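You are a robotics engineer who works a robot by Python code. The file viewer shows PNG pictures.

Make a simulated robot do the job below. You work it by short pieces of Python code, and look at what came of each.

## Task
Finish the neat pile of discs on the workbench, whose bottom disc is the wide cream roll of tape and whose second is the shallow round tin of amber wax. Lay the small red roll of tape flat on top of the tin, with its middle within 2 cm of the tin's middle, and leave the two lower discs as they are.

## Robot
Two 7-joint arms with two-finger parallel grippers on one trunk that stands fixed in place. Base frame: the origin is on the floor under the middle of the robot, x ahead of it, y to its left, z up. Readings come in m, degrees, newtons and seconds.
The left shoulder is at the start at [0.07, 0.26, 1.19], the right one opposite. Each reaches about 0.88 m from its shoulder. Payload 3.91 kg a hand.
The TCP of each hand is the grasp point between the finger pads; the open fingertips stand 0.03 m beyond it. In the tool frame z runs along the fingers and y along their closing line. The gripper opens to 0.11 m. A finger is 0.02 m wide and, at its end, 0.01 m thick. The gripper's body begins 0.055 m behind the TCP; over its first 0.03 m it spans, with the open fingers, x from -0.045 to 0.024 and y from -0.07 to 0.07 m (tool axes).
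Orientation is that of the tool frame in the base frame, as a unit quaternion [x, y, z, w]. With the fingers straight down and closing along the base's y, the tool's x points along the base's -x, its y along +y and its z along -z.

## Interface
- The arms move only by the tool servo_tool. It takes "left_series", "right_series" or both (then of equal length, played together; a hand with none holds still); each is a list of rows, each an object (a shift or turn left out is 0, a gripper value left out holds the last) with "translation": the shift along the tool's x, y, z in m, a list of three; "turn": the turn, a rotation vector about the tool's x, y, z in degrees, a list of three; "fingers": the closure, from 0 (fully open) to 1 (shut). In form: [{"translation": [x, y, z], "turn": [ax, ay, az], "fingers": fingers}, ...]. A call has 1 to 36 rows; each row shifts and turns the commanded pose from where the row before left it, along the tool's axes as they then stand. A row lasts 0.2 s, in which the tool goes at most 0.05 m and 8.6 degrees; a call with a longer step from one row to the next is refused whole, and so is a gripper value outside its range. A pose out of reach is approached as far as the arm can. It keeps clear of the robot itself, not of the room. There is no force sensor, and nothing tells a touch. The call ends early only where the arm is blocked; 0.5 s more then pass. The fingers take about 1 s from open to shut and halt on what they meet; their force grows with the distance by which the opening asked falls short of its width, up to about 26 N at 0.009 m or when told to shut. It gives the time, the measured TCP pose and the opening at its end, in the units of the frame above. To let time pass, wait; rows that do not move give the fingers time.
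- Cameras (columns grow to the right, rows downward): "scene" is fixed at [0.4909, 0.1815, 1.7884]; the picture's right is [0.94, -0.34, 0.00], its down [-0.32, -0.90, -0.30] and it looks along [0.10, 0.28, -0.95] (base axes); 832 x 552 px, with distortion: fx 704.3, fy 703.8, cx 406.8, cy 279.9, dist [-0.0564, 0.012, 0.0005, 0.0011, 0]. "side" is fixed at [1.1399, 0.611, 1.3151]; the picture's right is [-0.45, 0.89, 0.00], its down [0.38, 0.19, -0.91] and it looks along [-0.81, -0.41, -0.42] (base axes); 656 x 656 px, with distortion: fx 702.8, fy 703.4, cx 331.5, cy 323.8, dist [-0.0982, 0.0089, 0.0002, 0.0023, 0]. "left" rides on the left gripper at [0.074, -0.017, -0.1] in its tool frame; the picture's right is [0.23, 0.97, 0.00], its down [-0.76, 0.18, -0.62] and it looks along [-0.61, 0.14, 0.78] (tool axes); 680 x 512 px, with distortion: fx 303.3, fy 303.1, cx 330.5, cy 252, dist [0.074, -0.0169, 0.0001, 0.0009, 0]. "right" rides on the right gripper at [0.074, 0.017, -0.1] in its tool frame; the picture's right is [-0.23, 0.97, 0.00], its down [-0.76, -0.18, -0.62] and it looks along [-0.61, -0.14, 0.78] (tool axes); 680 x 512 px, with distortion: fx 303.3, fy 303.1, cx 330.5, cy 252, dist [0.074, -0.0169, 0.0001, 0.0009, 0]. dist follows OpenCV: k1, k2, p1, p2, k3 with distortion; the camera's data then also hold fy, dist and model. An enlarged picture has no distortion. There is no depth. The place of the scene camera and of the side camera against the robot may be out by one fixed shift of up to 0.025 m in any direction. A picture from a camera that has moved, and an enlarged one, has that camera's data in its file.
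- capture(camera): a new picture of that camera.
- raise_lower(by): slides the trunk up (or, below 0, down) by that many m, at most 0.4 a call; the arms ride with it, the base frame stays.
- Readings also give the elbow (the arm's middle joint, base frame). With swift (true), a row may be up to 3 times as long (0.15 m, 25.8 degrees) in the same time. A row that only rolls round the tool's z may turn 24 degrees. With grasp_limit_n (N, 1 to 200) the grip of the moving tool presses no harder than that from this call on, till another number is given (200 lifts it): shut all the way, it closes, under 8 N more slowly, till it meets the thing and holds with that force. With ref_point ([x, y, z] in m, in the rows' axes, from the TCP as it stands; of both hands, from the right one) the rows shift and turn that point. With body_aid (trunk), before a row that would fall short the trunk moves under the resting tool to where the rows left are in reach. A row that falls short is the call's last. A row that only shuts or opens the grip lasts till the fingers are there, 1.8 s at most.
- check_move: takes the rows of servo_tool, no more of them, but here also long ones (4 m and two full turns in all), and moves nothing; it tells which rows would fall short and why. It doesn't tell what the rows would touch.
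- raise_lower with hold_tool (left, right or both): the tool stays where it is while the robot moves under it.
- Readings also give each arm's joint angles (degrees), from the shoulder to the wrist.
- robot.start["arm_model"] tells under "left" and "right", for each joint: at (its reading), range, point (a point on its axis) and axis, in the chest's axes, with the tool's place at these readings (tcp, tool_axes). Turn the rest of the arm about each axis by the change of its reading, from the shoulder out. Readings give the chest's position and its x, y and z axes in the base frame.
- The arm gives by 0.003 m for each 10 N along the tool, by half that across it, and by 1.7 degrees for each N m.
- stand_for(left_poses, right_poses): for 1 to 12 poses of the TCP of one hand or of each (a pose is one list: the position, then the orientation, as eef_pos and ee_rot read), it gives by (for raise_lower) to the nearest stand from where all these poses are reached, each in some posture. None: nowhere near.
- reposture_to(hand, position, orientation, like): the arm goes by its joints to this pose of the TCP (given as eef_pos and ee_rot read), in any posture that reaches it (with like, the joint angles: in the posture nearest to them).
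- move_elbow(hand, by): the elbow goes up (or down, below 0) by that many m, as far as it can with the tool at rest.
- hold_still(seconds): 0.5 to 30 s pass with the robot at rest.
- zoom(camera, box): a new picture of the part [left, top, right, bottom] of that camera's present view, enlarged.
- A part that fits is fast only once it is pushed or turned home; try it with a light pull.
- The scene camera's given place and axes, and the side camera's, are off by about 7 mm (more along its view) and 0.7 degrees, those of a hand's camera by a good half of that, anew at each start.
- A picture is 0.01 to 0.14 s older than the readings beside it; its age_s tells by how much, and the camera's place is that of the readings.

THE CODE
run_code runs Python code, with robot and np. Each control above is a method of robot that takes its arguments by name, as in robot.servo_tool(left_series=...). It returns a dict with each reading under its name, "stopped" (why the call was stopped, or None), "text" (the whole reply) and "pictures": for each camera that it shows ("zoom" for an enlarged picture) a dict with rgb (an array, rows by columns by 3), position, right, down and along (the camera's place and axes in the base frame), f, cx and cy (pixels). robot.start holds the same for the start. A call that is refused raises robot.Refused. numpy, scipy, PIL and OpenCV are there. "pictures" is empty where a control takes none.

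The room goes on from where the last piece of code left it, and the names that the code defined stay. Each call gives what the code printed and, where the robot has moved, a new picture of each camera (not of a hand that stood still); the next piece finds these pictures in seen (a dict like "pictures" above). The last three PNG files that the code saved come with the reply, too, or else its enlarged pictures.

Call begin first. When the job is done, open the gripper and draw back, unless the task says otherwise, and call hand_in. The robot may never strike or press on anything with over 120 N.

Request:
begin()

```text
The code runs in /workdir/runs/start0.
time_s: 0.0
left_eef_pos: [0.4369, 0.4574, 1.2445]
left_ee_rot: [0.0, 1.0, -0.001, 0.0]
left_width: 0.11
left_joint angles: [-14.4, 146.7, 17.7, 96.0, -74.7, 52.9, 120.7]
left_elbow: [0.1752, 0.4602, 1.4938]
right_eef_pos: [0.4566, 0.0048, 1.1616]
right_ee_rot: [-0.001, 1.0, 0.0, 0.0]
right_width: 0.11
right_joint angles: [136.5, -1.3, -110.4, 94.4, -64.2, 44.7, -172.5]
right_elbow: [0.3386, -0.2228, 1.4527]
trunk travel left (down, up): [-0.7, 0.24]
chest position: [-0.0001, 0.0004, 1.1892]
chest axes: [[1.0, 0.0004, -0.0001], [-0.0004, 1.0, -0.0002], [0.0001, 0.0002, 1.0]]
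at 0 s; pictures: scene, right, left, side
```

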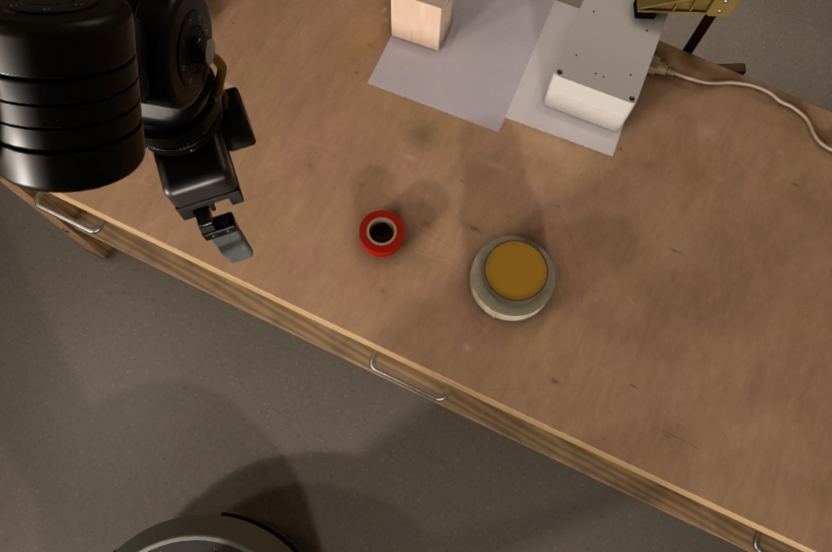

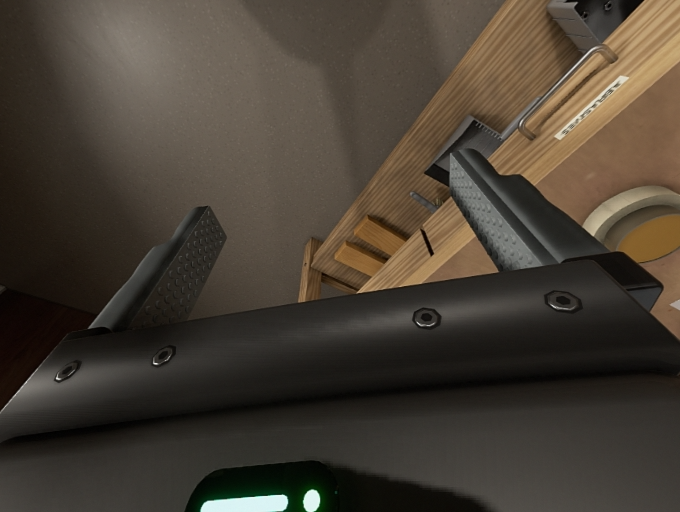

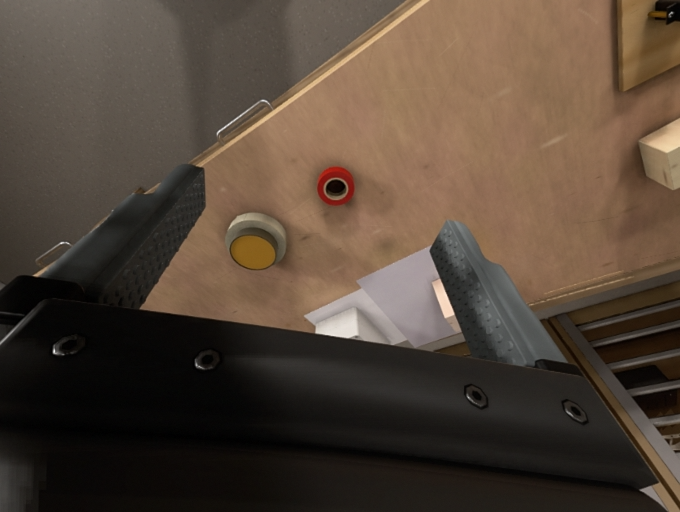

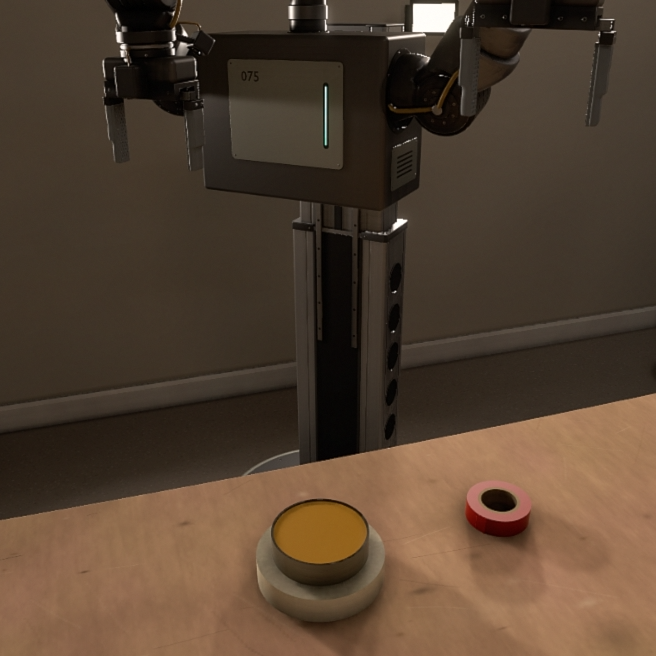

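```python
print(robot.start.keys())
for k,v in robot.start['pictures'].items():
    print(k,{a:(b if a!='rgb' else b.shape) for a,b in v.items()})
z1=robot.zoom(camera='scene',box=[340,190,580,350])
z2=robot.zoom(camera='side',box=[240,460,560,640])
z3=robot.zoom(camera='left',box=[210,150,370,280])
for z in (z1,z2,z3):
    print({a:(b if a!='rgb' else b.shape) for a,b in z['pictures']['zoom'].items()})
print(robot.start['arm_model'])
```

```text
dict_keys(['stopped', 'text', 'time_s', 'left_eef_pos', 'left_ee_rot', 'left_width', 'left_joint angles', 'left_elbow', 'right_eef_pos', 'right_ee_rot', 'right_width', 'right_joint angles', 'right_elbow', 'trunk travel left (down, up)', 'chest position', 'chest axes', 'pictures', 'arm_model'])
scene {'position': array([0.4909, 0.1815, 1.7884]), 'right': array([ 0.9421, -0.3354,  0.    ]), 'down': array([-0.3202, -0.8993, -0.2979]), 'along': array([ 0.0999,  0.2806, -0.9546]), 'f': 704.3, 'cx': 406.8, 'cy': 279.9, 'fy': 703.8, 'dist': array([-0.0564,  0.012 ,  0.0005,  0.0011,  0.    ]), 'model': 'radial', 'age_s': 0.024, 'rgb': (552, 832, 3)}
right {'position': array([0.3838, 0.0216, 1.2623]), 'right': array([ 2.262e-01,  9.741e-01, -6.000e-04]), 'down': array([ 0.7612, -0.1764,  0.6241]), 'along': array([ 0.6078, -0.1417, -0.7814]), 'f': 303.3, 'cx': 330.5, 'cy': 252.0, 'fy': 303.1, 'dist': array([ 0.074 , -0.0169,  0.0001,  0.0009,  0.    ]), 'model': 'radial', 'age_s': 0.023, 'rgb': (512, 680, 3)}
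left {'position': array([0.3642, 0.4395, 1.3454]), 'right': array([-0.2275,  0.9738, -0.0014]), 'down': array([0.7615, 0.1789, 0.623 ]), 'along': array([ 0.6069,  0.1407, -0.7822]), 'f': 303.3, 'cx': 330.5, 'cy': 252.0, 'fy': 303.1, 'dist': array([ 0.074 , -0.0169,  0.0001,  0.0009,  0.    ]), 'model': 'radial', 'age_s': 0.036, 'rgb': (512, 680, 3)}
side {'position': array([1.1399, 0.611 , 1.3151]), 'right': array([-0.4513,  0.8924,  0.    ]), 'down': array([ 0.3789,  0.1916, -0.9054]), 'along': array([-0.8079, -0.4086, -0.4246]), 'f': 702.8, 'cx': 331.5, 'cy': 323.8, 'fy': 703.4, 'dist': array([-0.0982,  0.0089,  0.0002,  0.0023,  0.    ]), 'model': 'radial', 'age_s': 0.016, 'rgb': (656, 656, 3)}
{'position': array([0.4909, 0.1815, 1.7884]), 'right': array([ 0.9421, -0.3354,  0.    ]), 'down': array([-0.3202, -0.8993, -0.2979]), 'along': array([ 0.0999,  0.2806, -0.9546]), 'f': 2411.5, 'cx': 232.9, 'cy': 309.3, 'age_s': 0.024, 'rgb': (550, 832, 3)}
{'position': array([1.1399, 0.611 , 1.3151]), 'right': array([-0.4513,  0.8924,  0.    ]), 'down': array([ 0.3789,  0.1916, -0.9054]), 'along': array([-0.8079, -0.4086, -0.4246]), 'f': 1401.6, 'cx': 187.4, 'cy': -46.6, 'age_s': 0.016, 'rgb': (656, 656, 3)}
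{'position': array([0.3642, 0.4395, 1.3454]), 'right': array([-0.2275,  0.9738, -0.0014]), 'down': array([0.7615, 0.1789, 0.623 ]), 'along': array([ 0.6069,  0.1407, -0.7822]), 'f': 1205.6, 'cx': 498.6, 'cy': 402.0, 'age_s': 0.036, 'rgb': (513, 680, 3)}
{'left': {'at': [-14.42, 146.68, 17.7, 95.98, -74.66, 52.89, 120.68], 'range': [[-66.0, 170.0], [-23.0, 147.0], [-147.0, 147.0], [2.0, 144.0], [-84.0, 84.0], [-115.0, 115.0], [-172.0, 172.0]], 'point': [[0.0698, 0.1876, 0.0001], [0.0698, 0.2599, 0.0001], [0.0934, 0.3223, 0.092], [0.1784, 0.4599, 0.3041], [0.4055, 0.4041, 0.2918], [0.437, 0.4572, 0.245], [0.437, 0.4572, 0.19]], 'axis': [[0.0, -1.0, -0.0002], [0.9685, 0.0, -0.2489], [-0.208, -0.5492, -0.8094], [0.1643, 0.7961, -0.5824], [-0.3074, -0.5197, -0.7971], [-0.8605, 0.5095, -0.0004], [0.0, 0.0008, 1.0]], 'slides': [False, False, False, False, False, False, False], 'tcp': [0.437, 0.4571, 0.055], 'tool_axes': [[-1.0, -0.0008, 0.0], [-0.0008, 1.0, -0.0008], [0.0, -0.0008, -1.0]]}, 'right': {'at': [136.5, -1.27, -110.43, 94.41, -64.15, 44.7, -172.46], 'range': [[-66.0, 170.0], [-23.0, 147.0], [-147.0, 147.0], [2.0, 144.0], [-84.0, 84.0], [-115.0, 115.0], [-172.0, 172.0]], 'point': [[0.0698, -0.188, 0.0], [0.0698, -0.2604, 0.0], [0.1479, -0.2579, 0.0824], [0.3376, -0.223, 0.2666], [0.4025, -0.0037, 0.2164], [0.4566, 0.0035, 0.1613], [0.4566, 0.0035, 0.1063]], 'axis': [[0.0, -1.0, -0.0002], [0.7255, 0.0001, -0.6882], [0.6881, 0.022, 0.7253], [-0.6851, 0.3489, 0.6394], [0.7044, 0.0939, 0.7036], [-0.1318, 0.9913, -0.0004], [0.0003, -0.0003, -1.0]], 'slides': [False, False, False, False, False, False, False], 'tcp': [0.4566, 0.0034, -0.0287], 'tool_axes': [[-1.0, -0.0005, -0.0003], [-0.0005, 1.0, -0.0003], [0.0003, -0.0003, -1.0]]}}
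at 0 s; pictures: 002_zoom.png, 003_zoom.png, 004_zoom.png
```

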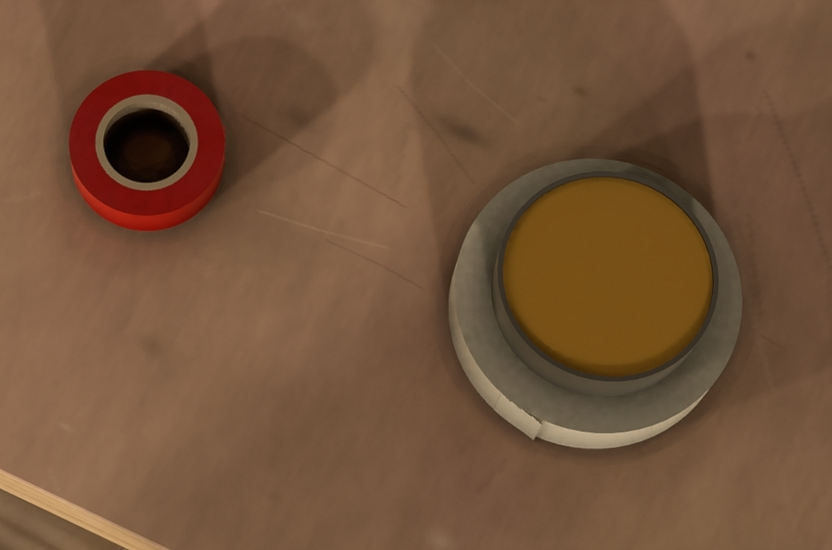

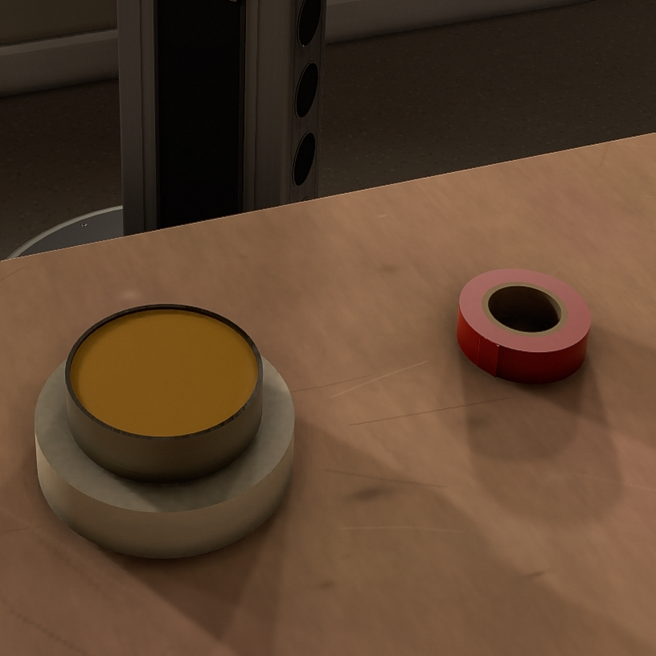

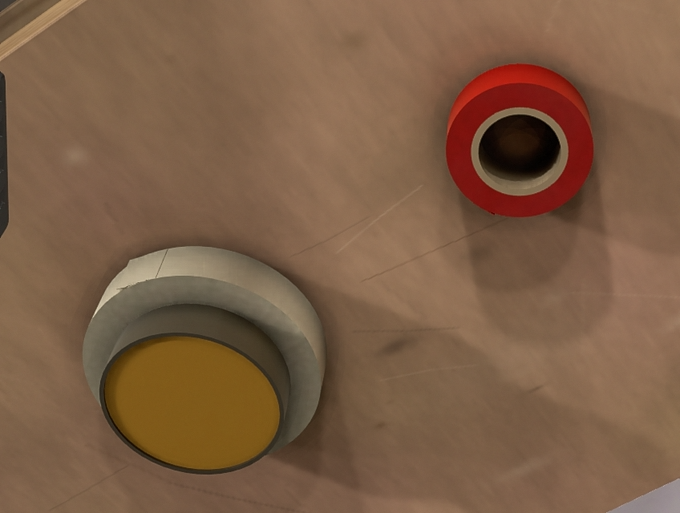

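```python
import cv2
from scipy.spatial.transform import Rotation as Rot
def ray(c,u,v):
    if 'dist' in c:
        K=np.array([[c['f'],0,c['cx']],[0,c.get('fy',c['f']),c['cy']],[0,0,1.]])
        x,y=cv2.undistortPoints(np.array([[[u,v]]],float),K,np.array(c['dist'],float))[0,0]
    else:
        x=(u-c['cx'])/c['f'];y=(v-c['cy'])/c['f']
    d=np.array(c['along'])+x*np.array(c['right'])+y*np.array(c['down'])
    return np.array(c['position']),d/np.linalg.norm(d)
def tri(rs):
    A=np.zeros((3,3));b=np.zeros(3)
    for o,d in rs:
        M=np.eye(3)-np.outer(d,d);A+=M;b+=M@o
    p=np.linalg.solve(A,b)
    return p,[np.linalg.norm(np.cross(p-o,d)) for o,d in rs]
def onz(r,z):
    o,d=r;return o+d*(z-o[2])/d[2]
def proj(c,p):
    q=np.array(p)-c['position'];x=q@c['right']/(q@c['along']);y=q@c['down']/(q@c['along'])
    if 'dist' in c:
        k1,k2,p1,p2,k3=c['dist'];r2=x*x+y*y;s=1+k1*r2+k2*r2*r2
        x,y=x*s+2*p1*x*y+p2*(r2+2*x*x),y*s+p1*(r2+2*y*y)+2*p2*x*y
    return np.array([c['cx']+c['f']*x,c['cy']+c.get('fy',c['f'])*y])
Z=[z['pictures']['zoom'] for z in (z1,z2,z3)]
for name,px in (('red',[(147,142),(524.5,309),(520,151)]),('tin',[(608,275),(164,370),(193,403)])):
    rs=[ray(c,*p) for c,p in zip(Z,px)]
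    print(name,tri(rs),tri(rs[:2]),tri([rs[0],rs[2]]),tri(rs[1:]))
    p=tri(rs)[0]
    print([ (p-c['position'])@c['along']/c['f'] for c in Z])
```

```text
red (array([0.5853503 , 0.51318663, 0.88026357]), [np.float64(0.01530363525609641), np.float64(0.005859906555508887), np.float64(0.01325086395532016)]) (array([0.58074379, 0.52019749, 0.87442093]), [np.float64(0.008792110304634355), np.float64(0.008792110304634292)]) (array([0.56817484, 0.49930732, 0.93593129]), [np.float64(0.006669002270611057), np.float64(0.006669002270611005)]) (array([0.59152581, 0.50760913, 0.87652337]), [np.float64(0.006130101324370041), np.float64(0.00613010132437002)])
[np.float64(0.00040199622317635533), np.float64(0.00047989354377880086), np.float64(0.0004217099738199743)]
tin (array([0.72928055, 0.39317553, 0.90994265]), [np.float64(0.012922452037982283), np.float64(0.006484885943156902), np.float64(0.013036559477463003)]) (array([0.72810967, 0.39968329, 0.90413022]), [np.float64(0.007235041815631896), np.float64(0.00723504181563176)]) (array([0.7096376 , 0.38992642, 0.94563161]), [np.float64(0.006303204367177161), np.float64(0.006303204367177163)]) (array([0.73434384, 0.38717674, 0.90672753]), [np.float64(0.007375892734581664), np.float64(0.007375892734581652)])
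[np.float64(0.00038224580232856564), np.float64(0.0004229254711420319), np.float64(0.00046090267796401177)]
at 0 s; pictures: none, as the robot has not moved
```

```python
state={'r':robot.start}
def pose(h='left'):
    r=state['r'];return np.array(r[h+'_eef_pos']),Rot.from_quat(r[h+'_ee_rot'])
def down(yaw=0): return Rot.from_euler('z',yaw,degrees=True)*Rot.from_quat([0,1,0,0])
def rows_to(p,R,step=0.03,astep=6,h='left',fingers=None,p0=None,R0=None):
    if p0 is None: p0,R0=pose(h)
    p=np.array(p,float);rv=(R0.inv()*R).as_rotvec()
    n=max(1,int(np.ceil(np.linalg.norm(p-p0)/step)),int(np.ceil(np.degrees(np.linalg.norm(rv))/astep)))
    rows=[];Rc=R0
    for i in range(n):
        row={'translation':Rc.inv().apply((p-p0)/n).tolist(),'turn':np.degrees(rv/n).tolist()}
        if fingers is not None: row['fingers']=fingers
        rows.append(row);Rc=Rc*Rot.from_rotvec(rv/n)
    return rows
def show(r):
    print({k:r[k] for k in ('stopped','time_s','left_eef_pos','left_ee_rot','left_width','left_joint angles','left_elbow','chest position') if k in r})
def go(p,R,step=0.03,astep=6,**kw):
    rows=rows_to(p,R,step,astep)
    r=robot.servo_tool(left_series=rows,**kw);state['r']=r;show(r);return r
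print(robot.stand_for(left_poses=[[0.59,0.505,0.885,0,1,0,0],[0.73,0.385,0.93,0,1,0,0],[0.73,0.385,1.02,0,1,0,0]])['text'])
print(robot.check_move(left_series=rows_to([0.53,0.48,1.08],down(0)))['text'])
print(robot.check_move(left_series=rows_to([0.59,0.505,0.885],down(0)))['text'])
print(robot.check_move(left_series=rows_to([0.73,0.385,0.93],down(0)))['text'])
```

```text
by: None
every row is in reach
every row is in reach
left hand would fall short: row 10, 11, 12, 13, 14, 15 (row 10: joint 1, 2, 5 at its end (1 is at the shoulder); short by 0.019 m and 0.0 degrees; another posture of the arm reaches the last pose; with body_aid the robot looks for a place from which the rows are in reach)
at 0 s; pictures: scene, side
```

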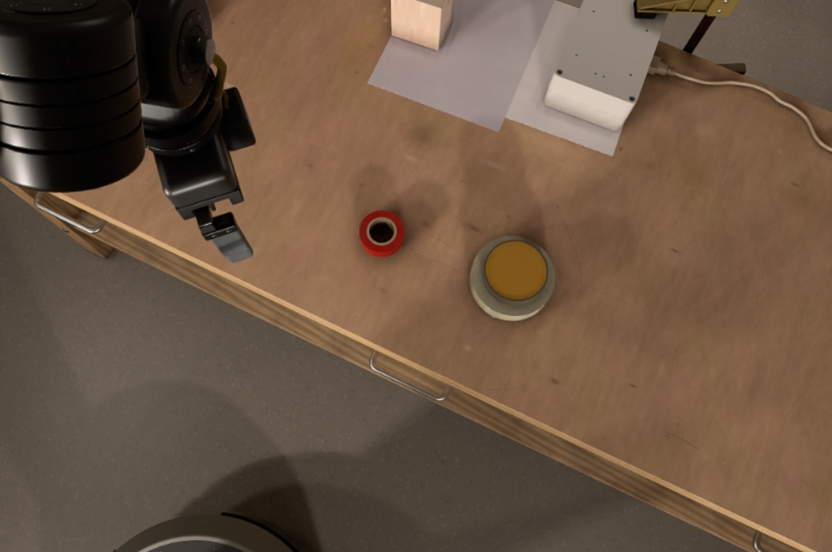

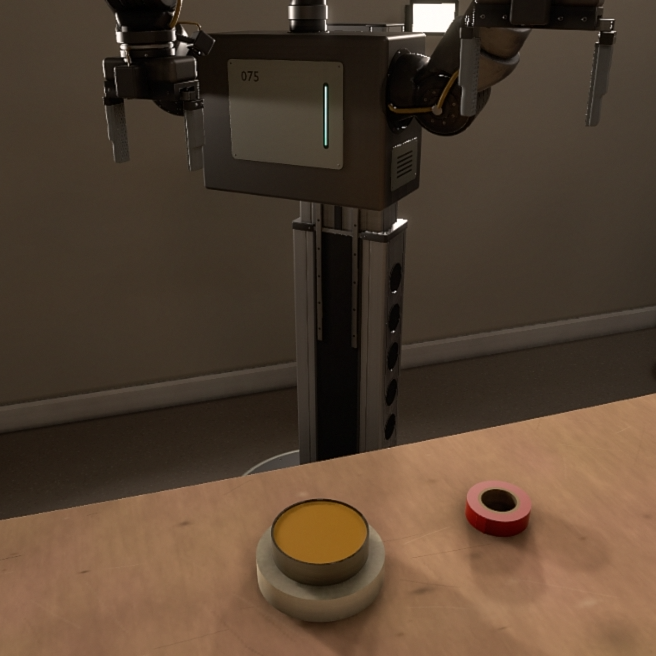

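```python
def ori(yaw,lean):
    # fingers lean away from the robot, along heading yaw
    return Rot.from_euler('z',yaw,degrees=True)*Rot.from_euler('y',-lean,degrees=True)*Rot.from_quat([0,1,0,0])
print(ori(0,20).apply([0,0,1]))
def path(wps,step=0.2,astep=30):
    p0,R0=pose();rows=[]
    for p,R in wps:
        rows+=rows_to(p,R,step,astep,p0=p0,R0=R0);p0=np.array(p,float);R0=R
    return rows
for lean in (15,20,25,30):
  for yaw in (10,):
    R=ori(yaw,lean)
    wps=[([0.55,0.49,1.05],R),([0.585,0.505,0.89],R),([0.585,0.505,1.0],R),([0.725,0.385,1.0],R),([0.725,0.385,0.94],R)]
    rows=path(wps)
    print(lean,yaw,len(rows),robot.check_move(left_series=rows)['text'])
    print(robot.stand_for(left_poses=[list(p)+list(R.as_quat()) for p,R in wps])['text'])
```

```text
[ 0.34202014  0.         -0.93969262]
15 10 6 left hand would fall short: row 5, 6 (row 5: joint 1, 2 at its end (1 is at the shoulder); short by 0.058 m and 0.0 degrees; another posture of the arm reaches the last pose; with body_aid the robot looks for a place from which the rows are in reach)
by: 0.0
20 10 6 left hand would fall short: row 5, 6 (row 5: joint 1, 2 at its end (1 is at the shoulder); short by 0.041 m and 0.0 degrees; another posture of the arm reaches the last pose; with body_aid the robot looks for a place from which the rows are in reach)
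by: 0.0
25 10 6 left hand would fall short: row 5, 6 (row 5: joint 1, 2 at its end (1 is at the shoulder); short by 0.025 m and 0.0 degrees; another posture of the arm reaches the last pose; with body_aid the robot looks for a place from which the rows are in reach)
by: 0.0
30 10 6 left hand would fall short: row 5, 6 (row 5: joint 1, 2 at its end (1 is at the shoulder); short by 0.01 m and 0.0 degrees; another posture of the arm reaches the last pose; with body_aid the robot looks for a place from which the rows are in reach)
by: 0.0
at 0 s; pictures: scene, side
```

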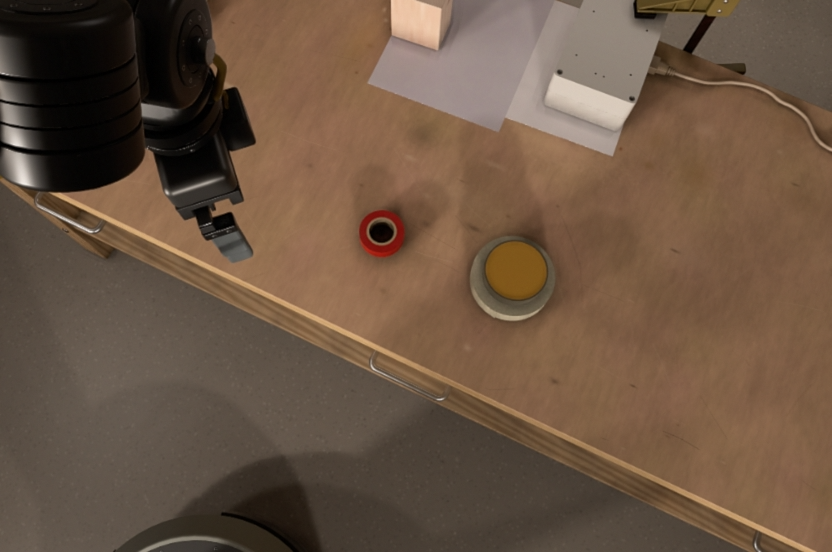

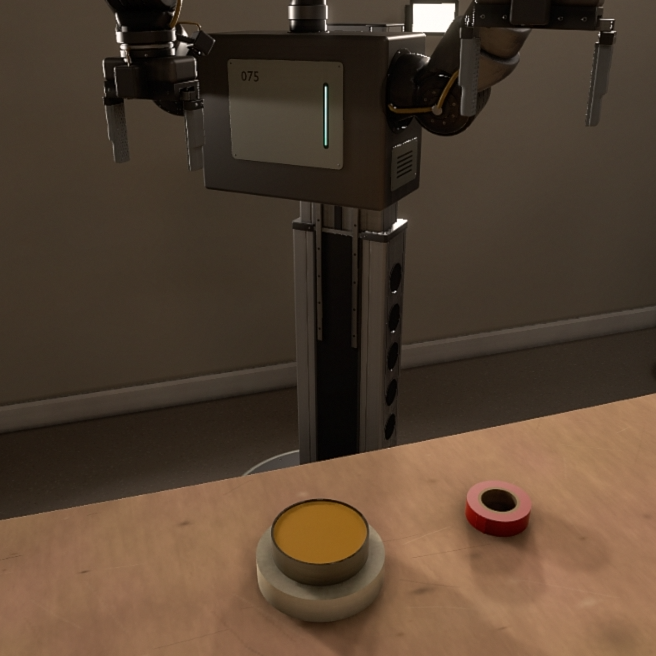

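```python
from scipy.optimize import least_squares
M=robot.start['arm_model']['left']
at=np.array(M['at']);rng=np.array(M['range']);PT=np.array(M['point']);AX=np.array(M['axis']);AX/=np.linalg.norm(AX,axis=1)[:,None]
chest=np.array(robot.start['chest position'])
def fk(q):
    R=np.eye(3);t=np.zeros(3);pts=[]
    for i in range(7):
        pts.append(R@PT[i]+t+chest)
        Ri=Rot.from_rotvec(AX[i]*np.radians(q[i]-at[i])).as_matrix()
        t=t+R@(PT[i]-Ri@PT[i]);R=R@Ri
    return R@np.array(M['tcp'])+t+chest,Rot.from_matrix(R@np.array(M['tool_axes']).T),np.array(pts)
mid=rng.mean(1);half=(rng[:,1]-rng[:,0])/2
def ik(p,R,q0,w=0.003):
    def f(q):
        a,b,_=fk(q)
        return np.r_[(a-p)*10,(R.inv()*b).as_rotvec()*2,w*10*((q-mid)/half)**3]
    s=least_squares(f,np.clip(q0,rng[:,0]+1,rng[:,1]-1),bounds=(rng[:,0],rng[:,1]),max_nfev=60)
    return s.x,np.linalg.norm(fk(s.x)[0]-p)
rs_=np.random.default_rng(0)
R=ori(10,20)
for p in ([0.53,0.48,1.12],[0.725,0.385,0.94]):
    print(p)
    for i in range(8):
        q,e=ik(np.array(p),R,mid+half*rs_.uniform(-.8,.8,7))
        if e<0.004: print(q.round(0),round(e,4),fk(q)[2][3].round(2))
```

```text
[0.53, 0.48, 1.12]
[ 140.   58. -128.  102.  -77.   10.  140.] 0.0 [0.23 0.57 1.35]
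[ 118.   -9.   92.  100.   84.    8. -172.] 0.0011 [0.41 0.23 1.36]
[-28. 130.  28. 104. -60.  16. 144.] 0.0 [0.21 0.54 1.4 ]
[ 140.   58. -128.  102.  -77.   10.  140.] 0.0 [0.23 0.57 1.35]
[0.725, 0.385, 0.94]
[  53.    9.   -0.   66.   24. -101.  -19.] 0.0 [0.39 0.32 0.99]
[  96.   -9.  107.   55.   64.    2. -129.] 0.0 [0.45 0.23 1.22]
[  95.   31. -104.   54.  -67.   -1.  124.] 0.0 [0.41 0.43 1.21]
[  96.   -9.  107.   55.   64.    2. -129.] 0.0 [0.45 0.23 1.22]
at 0 s; pictures: none, as the robot has not moved
```

```python
q0=np.array(robot.start['left_joint angles'])
pt=np.array([0.50,0.47,1.20]);R=ori(10,10)
q1,e=ik(pt,R,np.array([140,58,-128,102,-77,10,140.]));print(q1.round(0),e)
for s in np.linspace(0,1,11):
    a,b,P=fk(q0+(q1-q0)*s);print(round(s,1),a.round(2),b.apply([0,0,1]).round(2),P[3].round(2),P[5].round(2))
q=q1
for p in ([0.55,0.49,1.05],[0.585,0.505,0.89],[0.585,0.505,1.0],[0.725,0.385,1.0],[0.725,0.385,0.94]):
    q,e=ik(np.array(p),ori(10,20),q);print(p,q.round(0),round(e,4),fk(q)[2][3].round(2))
```

```text
[ 153.   45. -143.   93.  -80.   32.  134.] 4.449144554944761e-05
0.0 [0.44 0.46 1.24] [-0. -0. -1.] [0.18 0.46 1.49] [0.44 0.46 1.43]
0.1 [0.37 0.55 1.25] [ 0.14 -0.1  -0.98] [0.09 0.52 1.47] [0.35 0.57 1.43]
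0.2 [0.32 0.61 1.2 ] [ 0.25 -0.24 -0.94] [0.03 0.57 1.41] [0.27 0.66 1.38]
0.3 [0.31 0.63 1.13] [ 0.31 -0.39 -0.87] [0.   0.61 1.33] [0.25 0.7  1.3 ]
0.4 [0.33 0.6  1.07] [ 0.32 -0.53 -0.78] [0.02 0.63 1.26] [0.27 0.7  1.22]
0.5 [0.37 0.56 1.03] [ 0.26 -0.64 -0.72] [0.06 0.64 1.21] [0.32 0.68 1.16]
0.6 [0.42 0.5  1.01] [ 0.16 -0.68 -0.72] [0.13 0.64 1.19] [0.39 0.63 1.15]
0.7 [0.46 0.45 1.03] [ 0.07 -0.63 -0.78] [0.19 0.62 1.21] [0.44 0.57 1.18]
0.8 [0.49 0.43 1.06] [ 0.03 -0.48 -0.88] [0.23 0.59 1.27] [0.48 0.52 1.23]
0.9 [0.5  0.44 1.12] [ 0.08 -0.25 -0.97] [0.25 0.56 1.35] [0.49 0.48 1.3 ]
1.0 [0.5  0.47 1.2 ] [ 0.17  0.03 -0.98] [0.22 0.52 1.43] [0.47 0.46 1.39]
[0.55, 0.49, 1.05] [ 126.   61. -121.   99.  -74.    2.  137.] 0.0 [0.25 0.58 1.3 ]
[0.585, 0.505, 0.89] [ 90.  61. -99.  87. -64. -11. 124.] 0.0 [0.28 0.58 1.18]
[0.585, 0.505, 1.0] [ 113.   59. -114.   90.  -70.   -1.  130.] 0.0 [0.28 0.57 1.26]
[0.725, 0.385, 1.0] [ 104.   30. -111.   55.  -68.    6.  127.] 0.0 [0.41 0.42 1.26]
[0.725, 0.385, 0.94] [  95.   31. -104.   54.  -67.   -1.  124.] 0.0 [0.41 0.43 1.21]
at 0 s; pictures: none, as the robot has not moved
```

```python
r=robot.reposture_to(hand='left',position=pt.tolist(),orientation=R.as_quat().tolist(),like=q1.tolist());state['r']=r;show(r);print(r['text'])
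```

```text
{'stopped': None, 'time_s': 6.2, 'left_eef_pos': [0.4993, 0.4704, 1.2], 'left_ee_rot': [-0.087, 0.992, 0.006, 0.086], 'left_width': 0.11, 'left_joint angles': [152.4, 46.1, -140.4, 93.1, -81.8, 31.6, 133.5], 'left_elbow': [0.2203, 0.519, 1.4251], 'chest position': [-0.0002, 0.0007, 1.1896]}
time_s: 6.2
left_eef_pos: [0.4993, 0.4704, 1.2]
left_ee_rot: [-0.087, 0.992, 0.006, 0.086]
left_width: 0.11
left_joint angles: [152.4, 46.1, -140.4, 93.1, -81.8, 31.6, 133.5]
left_elbow: [0.2203, 0.519, 1.4251]
right_eef_pos: [0.4565, 0.0048, 1.1614]
right_ee_rot: [-0.001, 1.0, -0.001, 0.0]
right_width: 0.11
right_joint angles: [136.5, -1.3, -110.5, 94.5, -64.1, 44.6, -172.4]
right_elbow: [0.3371, -0.2238, 1.4577]
trunk travel left (down, up): [-0.7, 0.24]
chest position: [-0.0002, 0.0007, 1.1896]
chest axes: [[1.0, 0.0, -0.0001], [0.0, 1.0, -0.0004], [0.0001, 0.0004, 1.0]]
at 6 s; pictures: scene, left, side
```

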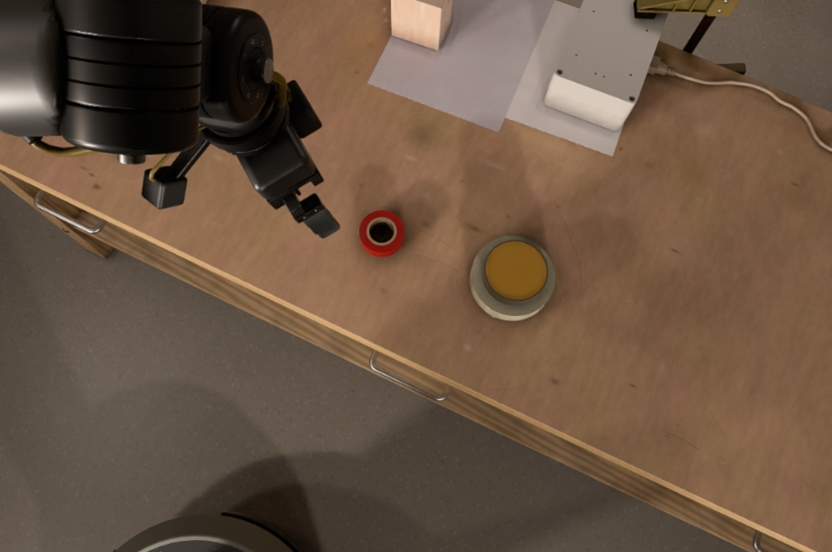

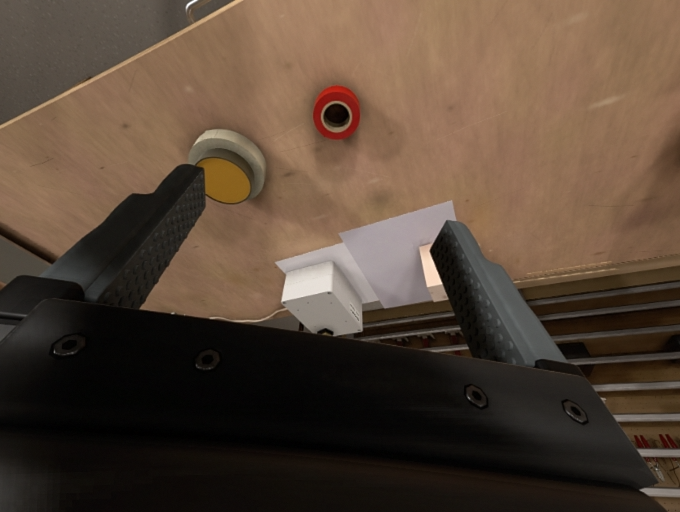

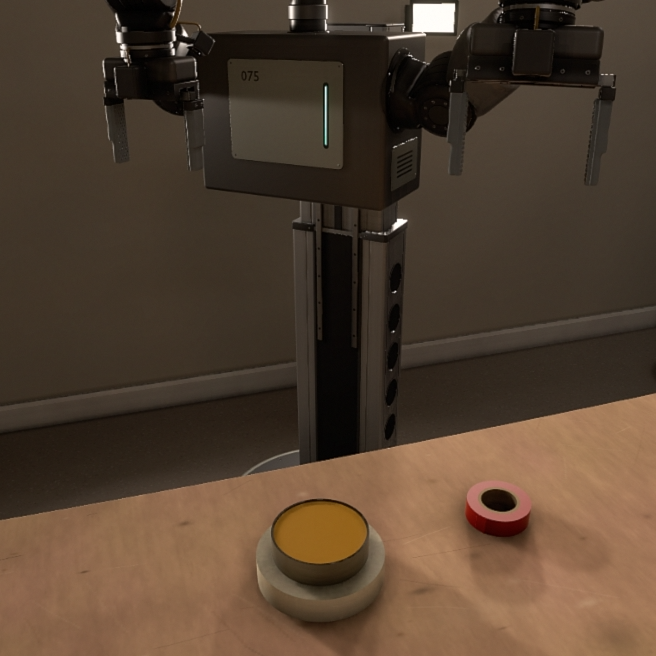

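```python
from PIL import Image
red=np.array([0.59,0.507,0.877]);tin=np.array([0.733,0.388,0.907])
views=[]
def zoom_at(cam,c,p,rad):
    u=proj(c,p);d=np.linalg.norm(p-c['position']);h=max(rad/d*c['f']*1.15,45)
    H,W=c['rgb'].shape[:2];w=h*W/H
    box=[int(max(0,u[0]-w)),int(max(0,u[1]-h)),int(min(W,u[0]+w)),int(min(H,u[1]+h))]
    return robot.zoom(camera=cam,box=box)['pictures']['zoom']
def look(which=('red','tin')):
    c=robot.capture(camera='left')['pictures']['left']
    v={'full':c,'pose':pose()}
    if 'red' in which: v['red']=zoom_at('left',c,red,0.05)
    if 'tin' in which: v['tin']=zoom_at('left',c,tin,0.075)
    views.append(v);return v
go([0.57,0.44,1.04],ori(-15,0))
v=look()
```

```text
{'stopped': None, 'time_s': 7.8, 'left_eef_pos': [0.5711, 0.4411, 1.0388], 'left_ee_rot': [0.13, 0.992, 0.0, -0.002], 'left_width': 0.11, 'left_joint angles': [125.4, 39.3, -138.1, 81.4, -70.7, 29.8, 110.7], 'left_elbow': [0.3351, 0.4861, 1.3468], 'chest position': [0.0014, 0.0006, 1.1908]}
at 8 s; pictures: scene, left, side, 023_zoom.png, 024_zoom.png
```

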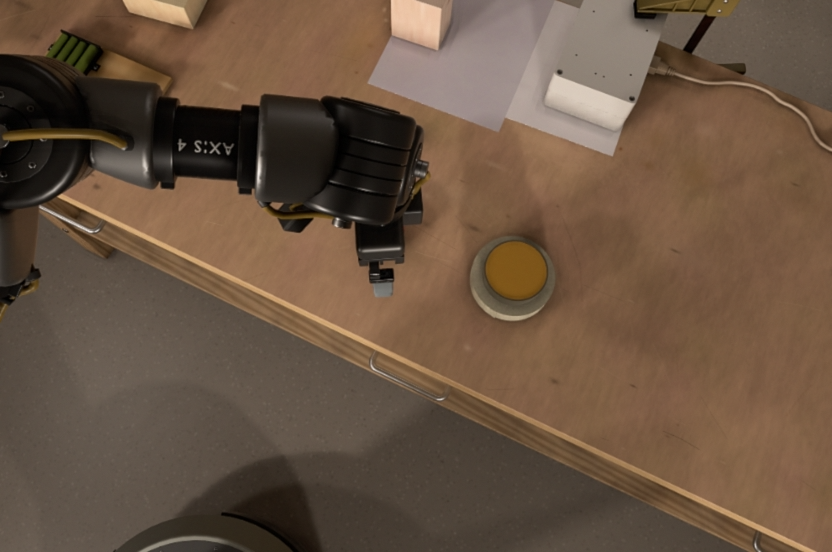

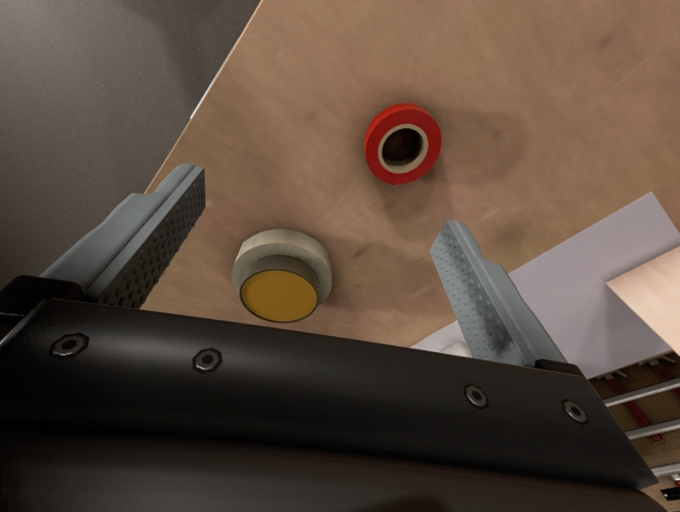

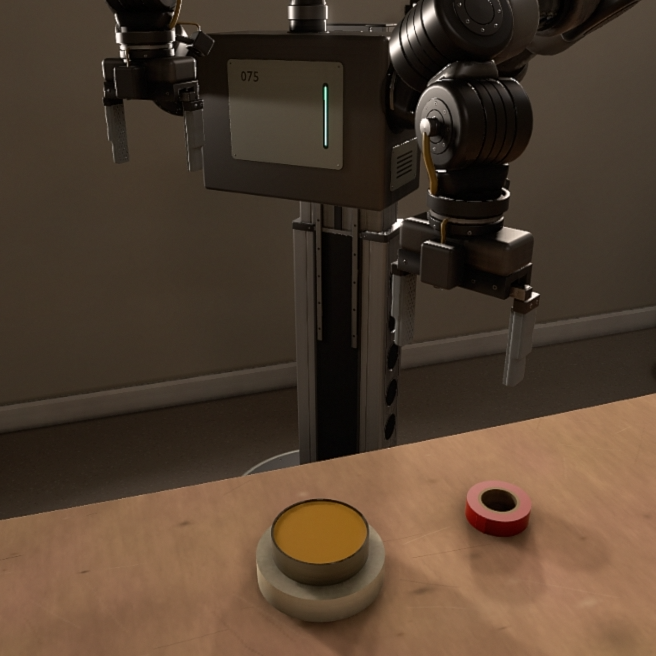

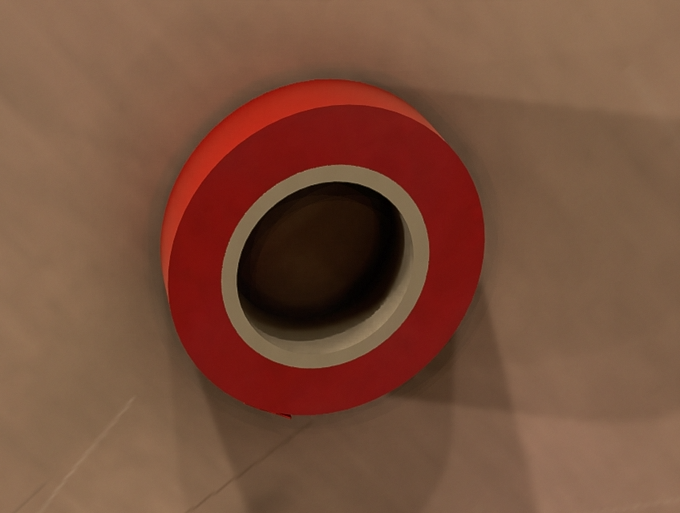

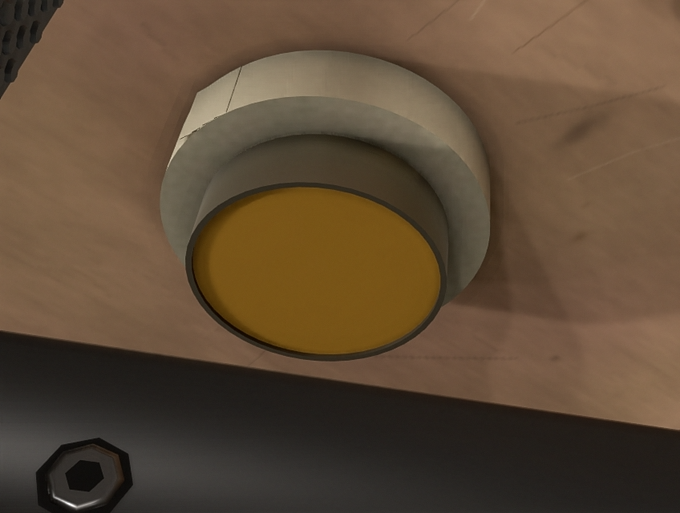

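```python
go([0.60,0.38,1.04],ori(25,-3));v=look()
a=np.hstack([v['red']['rgb'][:510],v['tin']['rgb'][:510]]) if min(v['red']['rgb'].shape[0],v['tin']['rgb'].shape[0])>=510 else v['full']['rgb']
Image.fromarray(a).save('v2.png')
go([0.70,0.42,1.02],ori(0,14));v=look(('tin',))
Image.fromarray(v['tin']['rgb']).save('v3.png')
```

```text
{'stopped': None, 'time_s': 9.8, 'left_eef_pos': [0.5972, 0.3798, 1.0397], 'left_ee_rot': [-0.216, 0.976, -0.006, -0.022], 'left_width': 0.11, 'left_joint angles': [118.1, 32.4, -127.3, 72.9, -78.2, 30.9, 150.4], 'left_elbow': [0.3717, 0.4439, 1.3298], 'chest position': [-0.0005, 0.0003, 1.1896]}
{'stopped': None, 'time_s': 11.5, 'left_eef_pos': [0.7033, 0.4186, 1.0208], 'left_ee_rot': [0.002, 0.993, 0.003, 0.121], 'left_width': 0.11, 'left_joint angles': [110.6, 29.5, -126.8, 53.3, -65.5, 24.0, 116.8], 'left_elbow': [0.3952, 0.4261, 1.2928], 'chest position': [-0.0009, -0.0001, 1.189]}
at 11 s; pictures: scene, left, side, v2.png, v3.png
```

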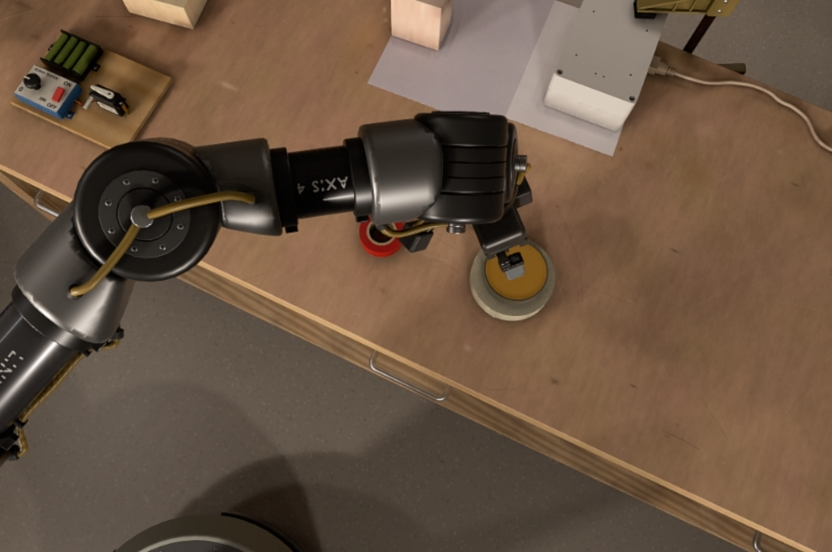

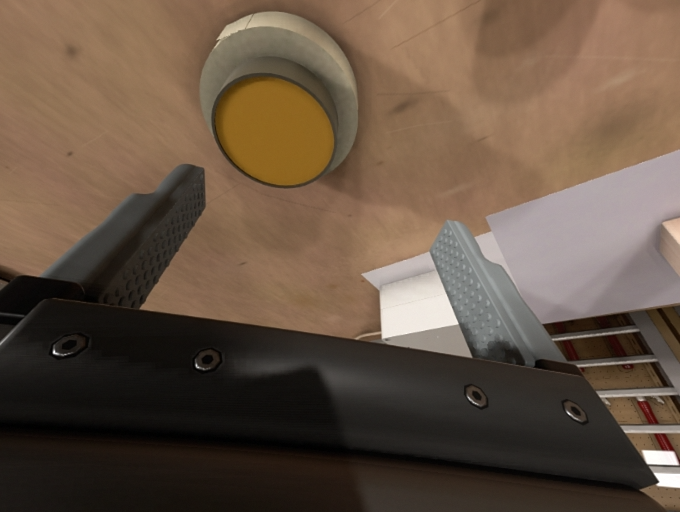

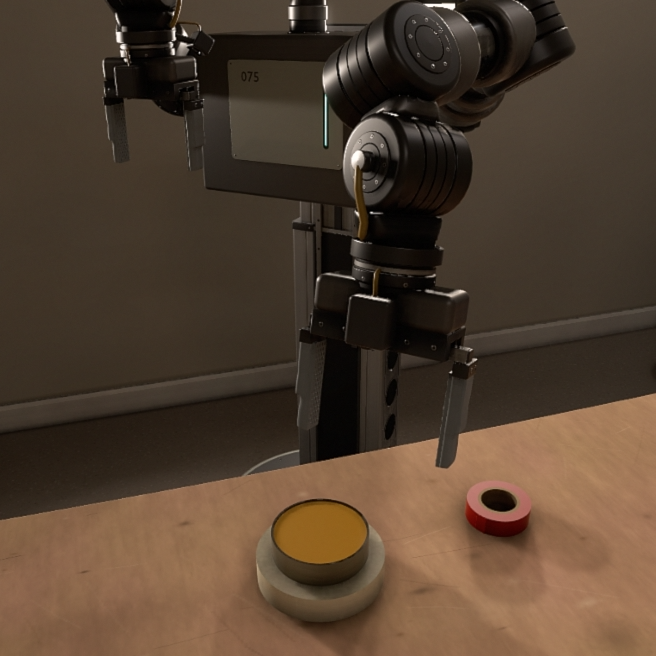

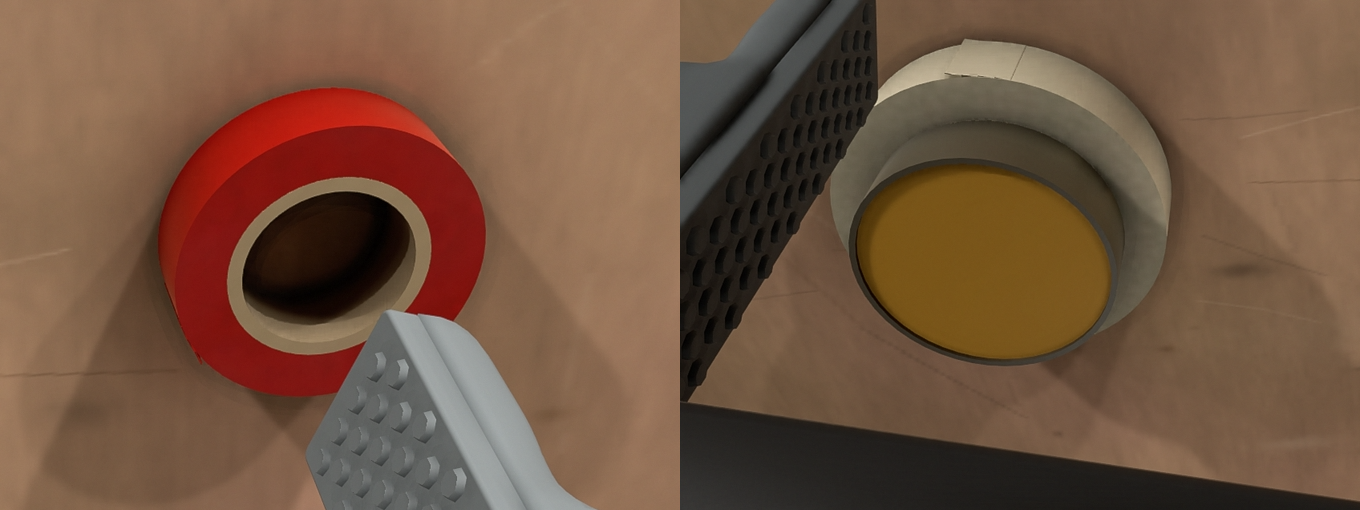

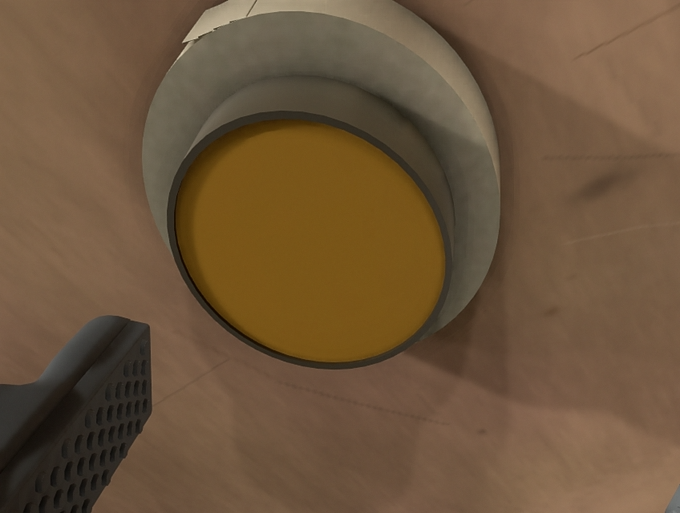

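```python
RG=ori(15,19)
go([0.565,0.50,1.0],RG);
go([0.565,0.50,0.97],RG);v=look(('red',))
```

```text
{'stopped': None, 'time_s': 13.2, 'left_eef_pos': [0.5633, 0.4978, 1.0012], 'left_ee_rot': [-0.129, 0.978, 0.02, 0.165], 'left_width': 0.11, 'left_joint angles': [118.3, 59.4, -121.0, 95.8, -69.8, -1.1, 139.9], 'left_elbow': [0.2649, 0.5721, 1.2771], 'chest position': [0.0002, 0.002, 1.1884]}
{'stopped': None, 'time_s': 14.1, 'left_eef_pos': [0.5653, 0.5005, 0.9673], 'left_ee_rot': [-0.13, 0.978, 0.02, 0.161], 'left_width': 0.11, 'left_joint angles': [114.4, 59.4, -122.6, 95.0, -65.3, -3.0, 139.3], 'left_elbow': [0.2728, 0.573, 1.2653], 'chest position': [-0.0004, 0.0004, 1.1912]}
at 14 s; pictures: scene, left, side, 037_zoom.png
```

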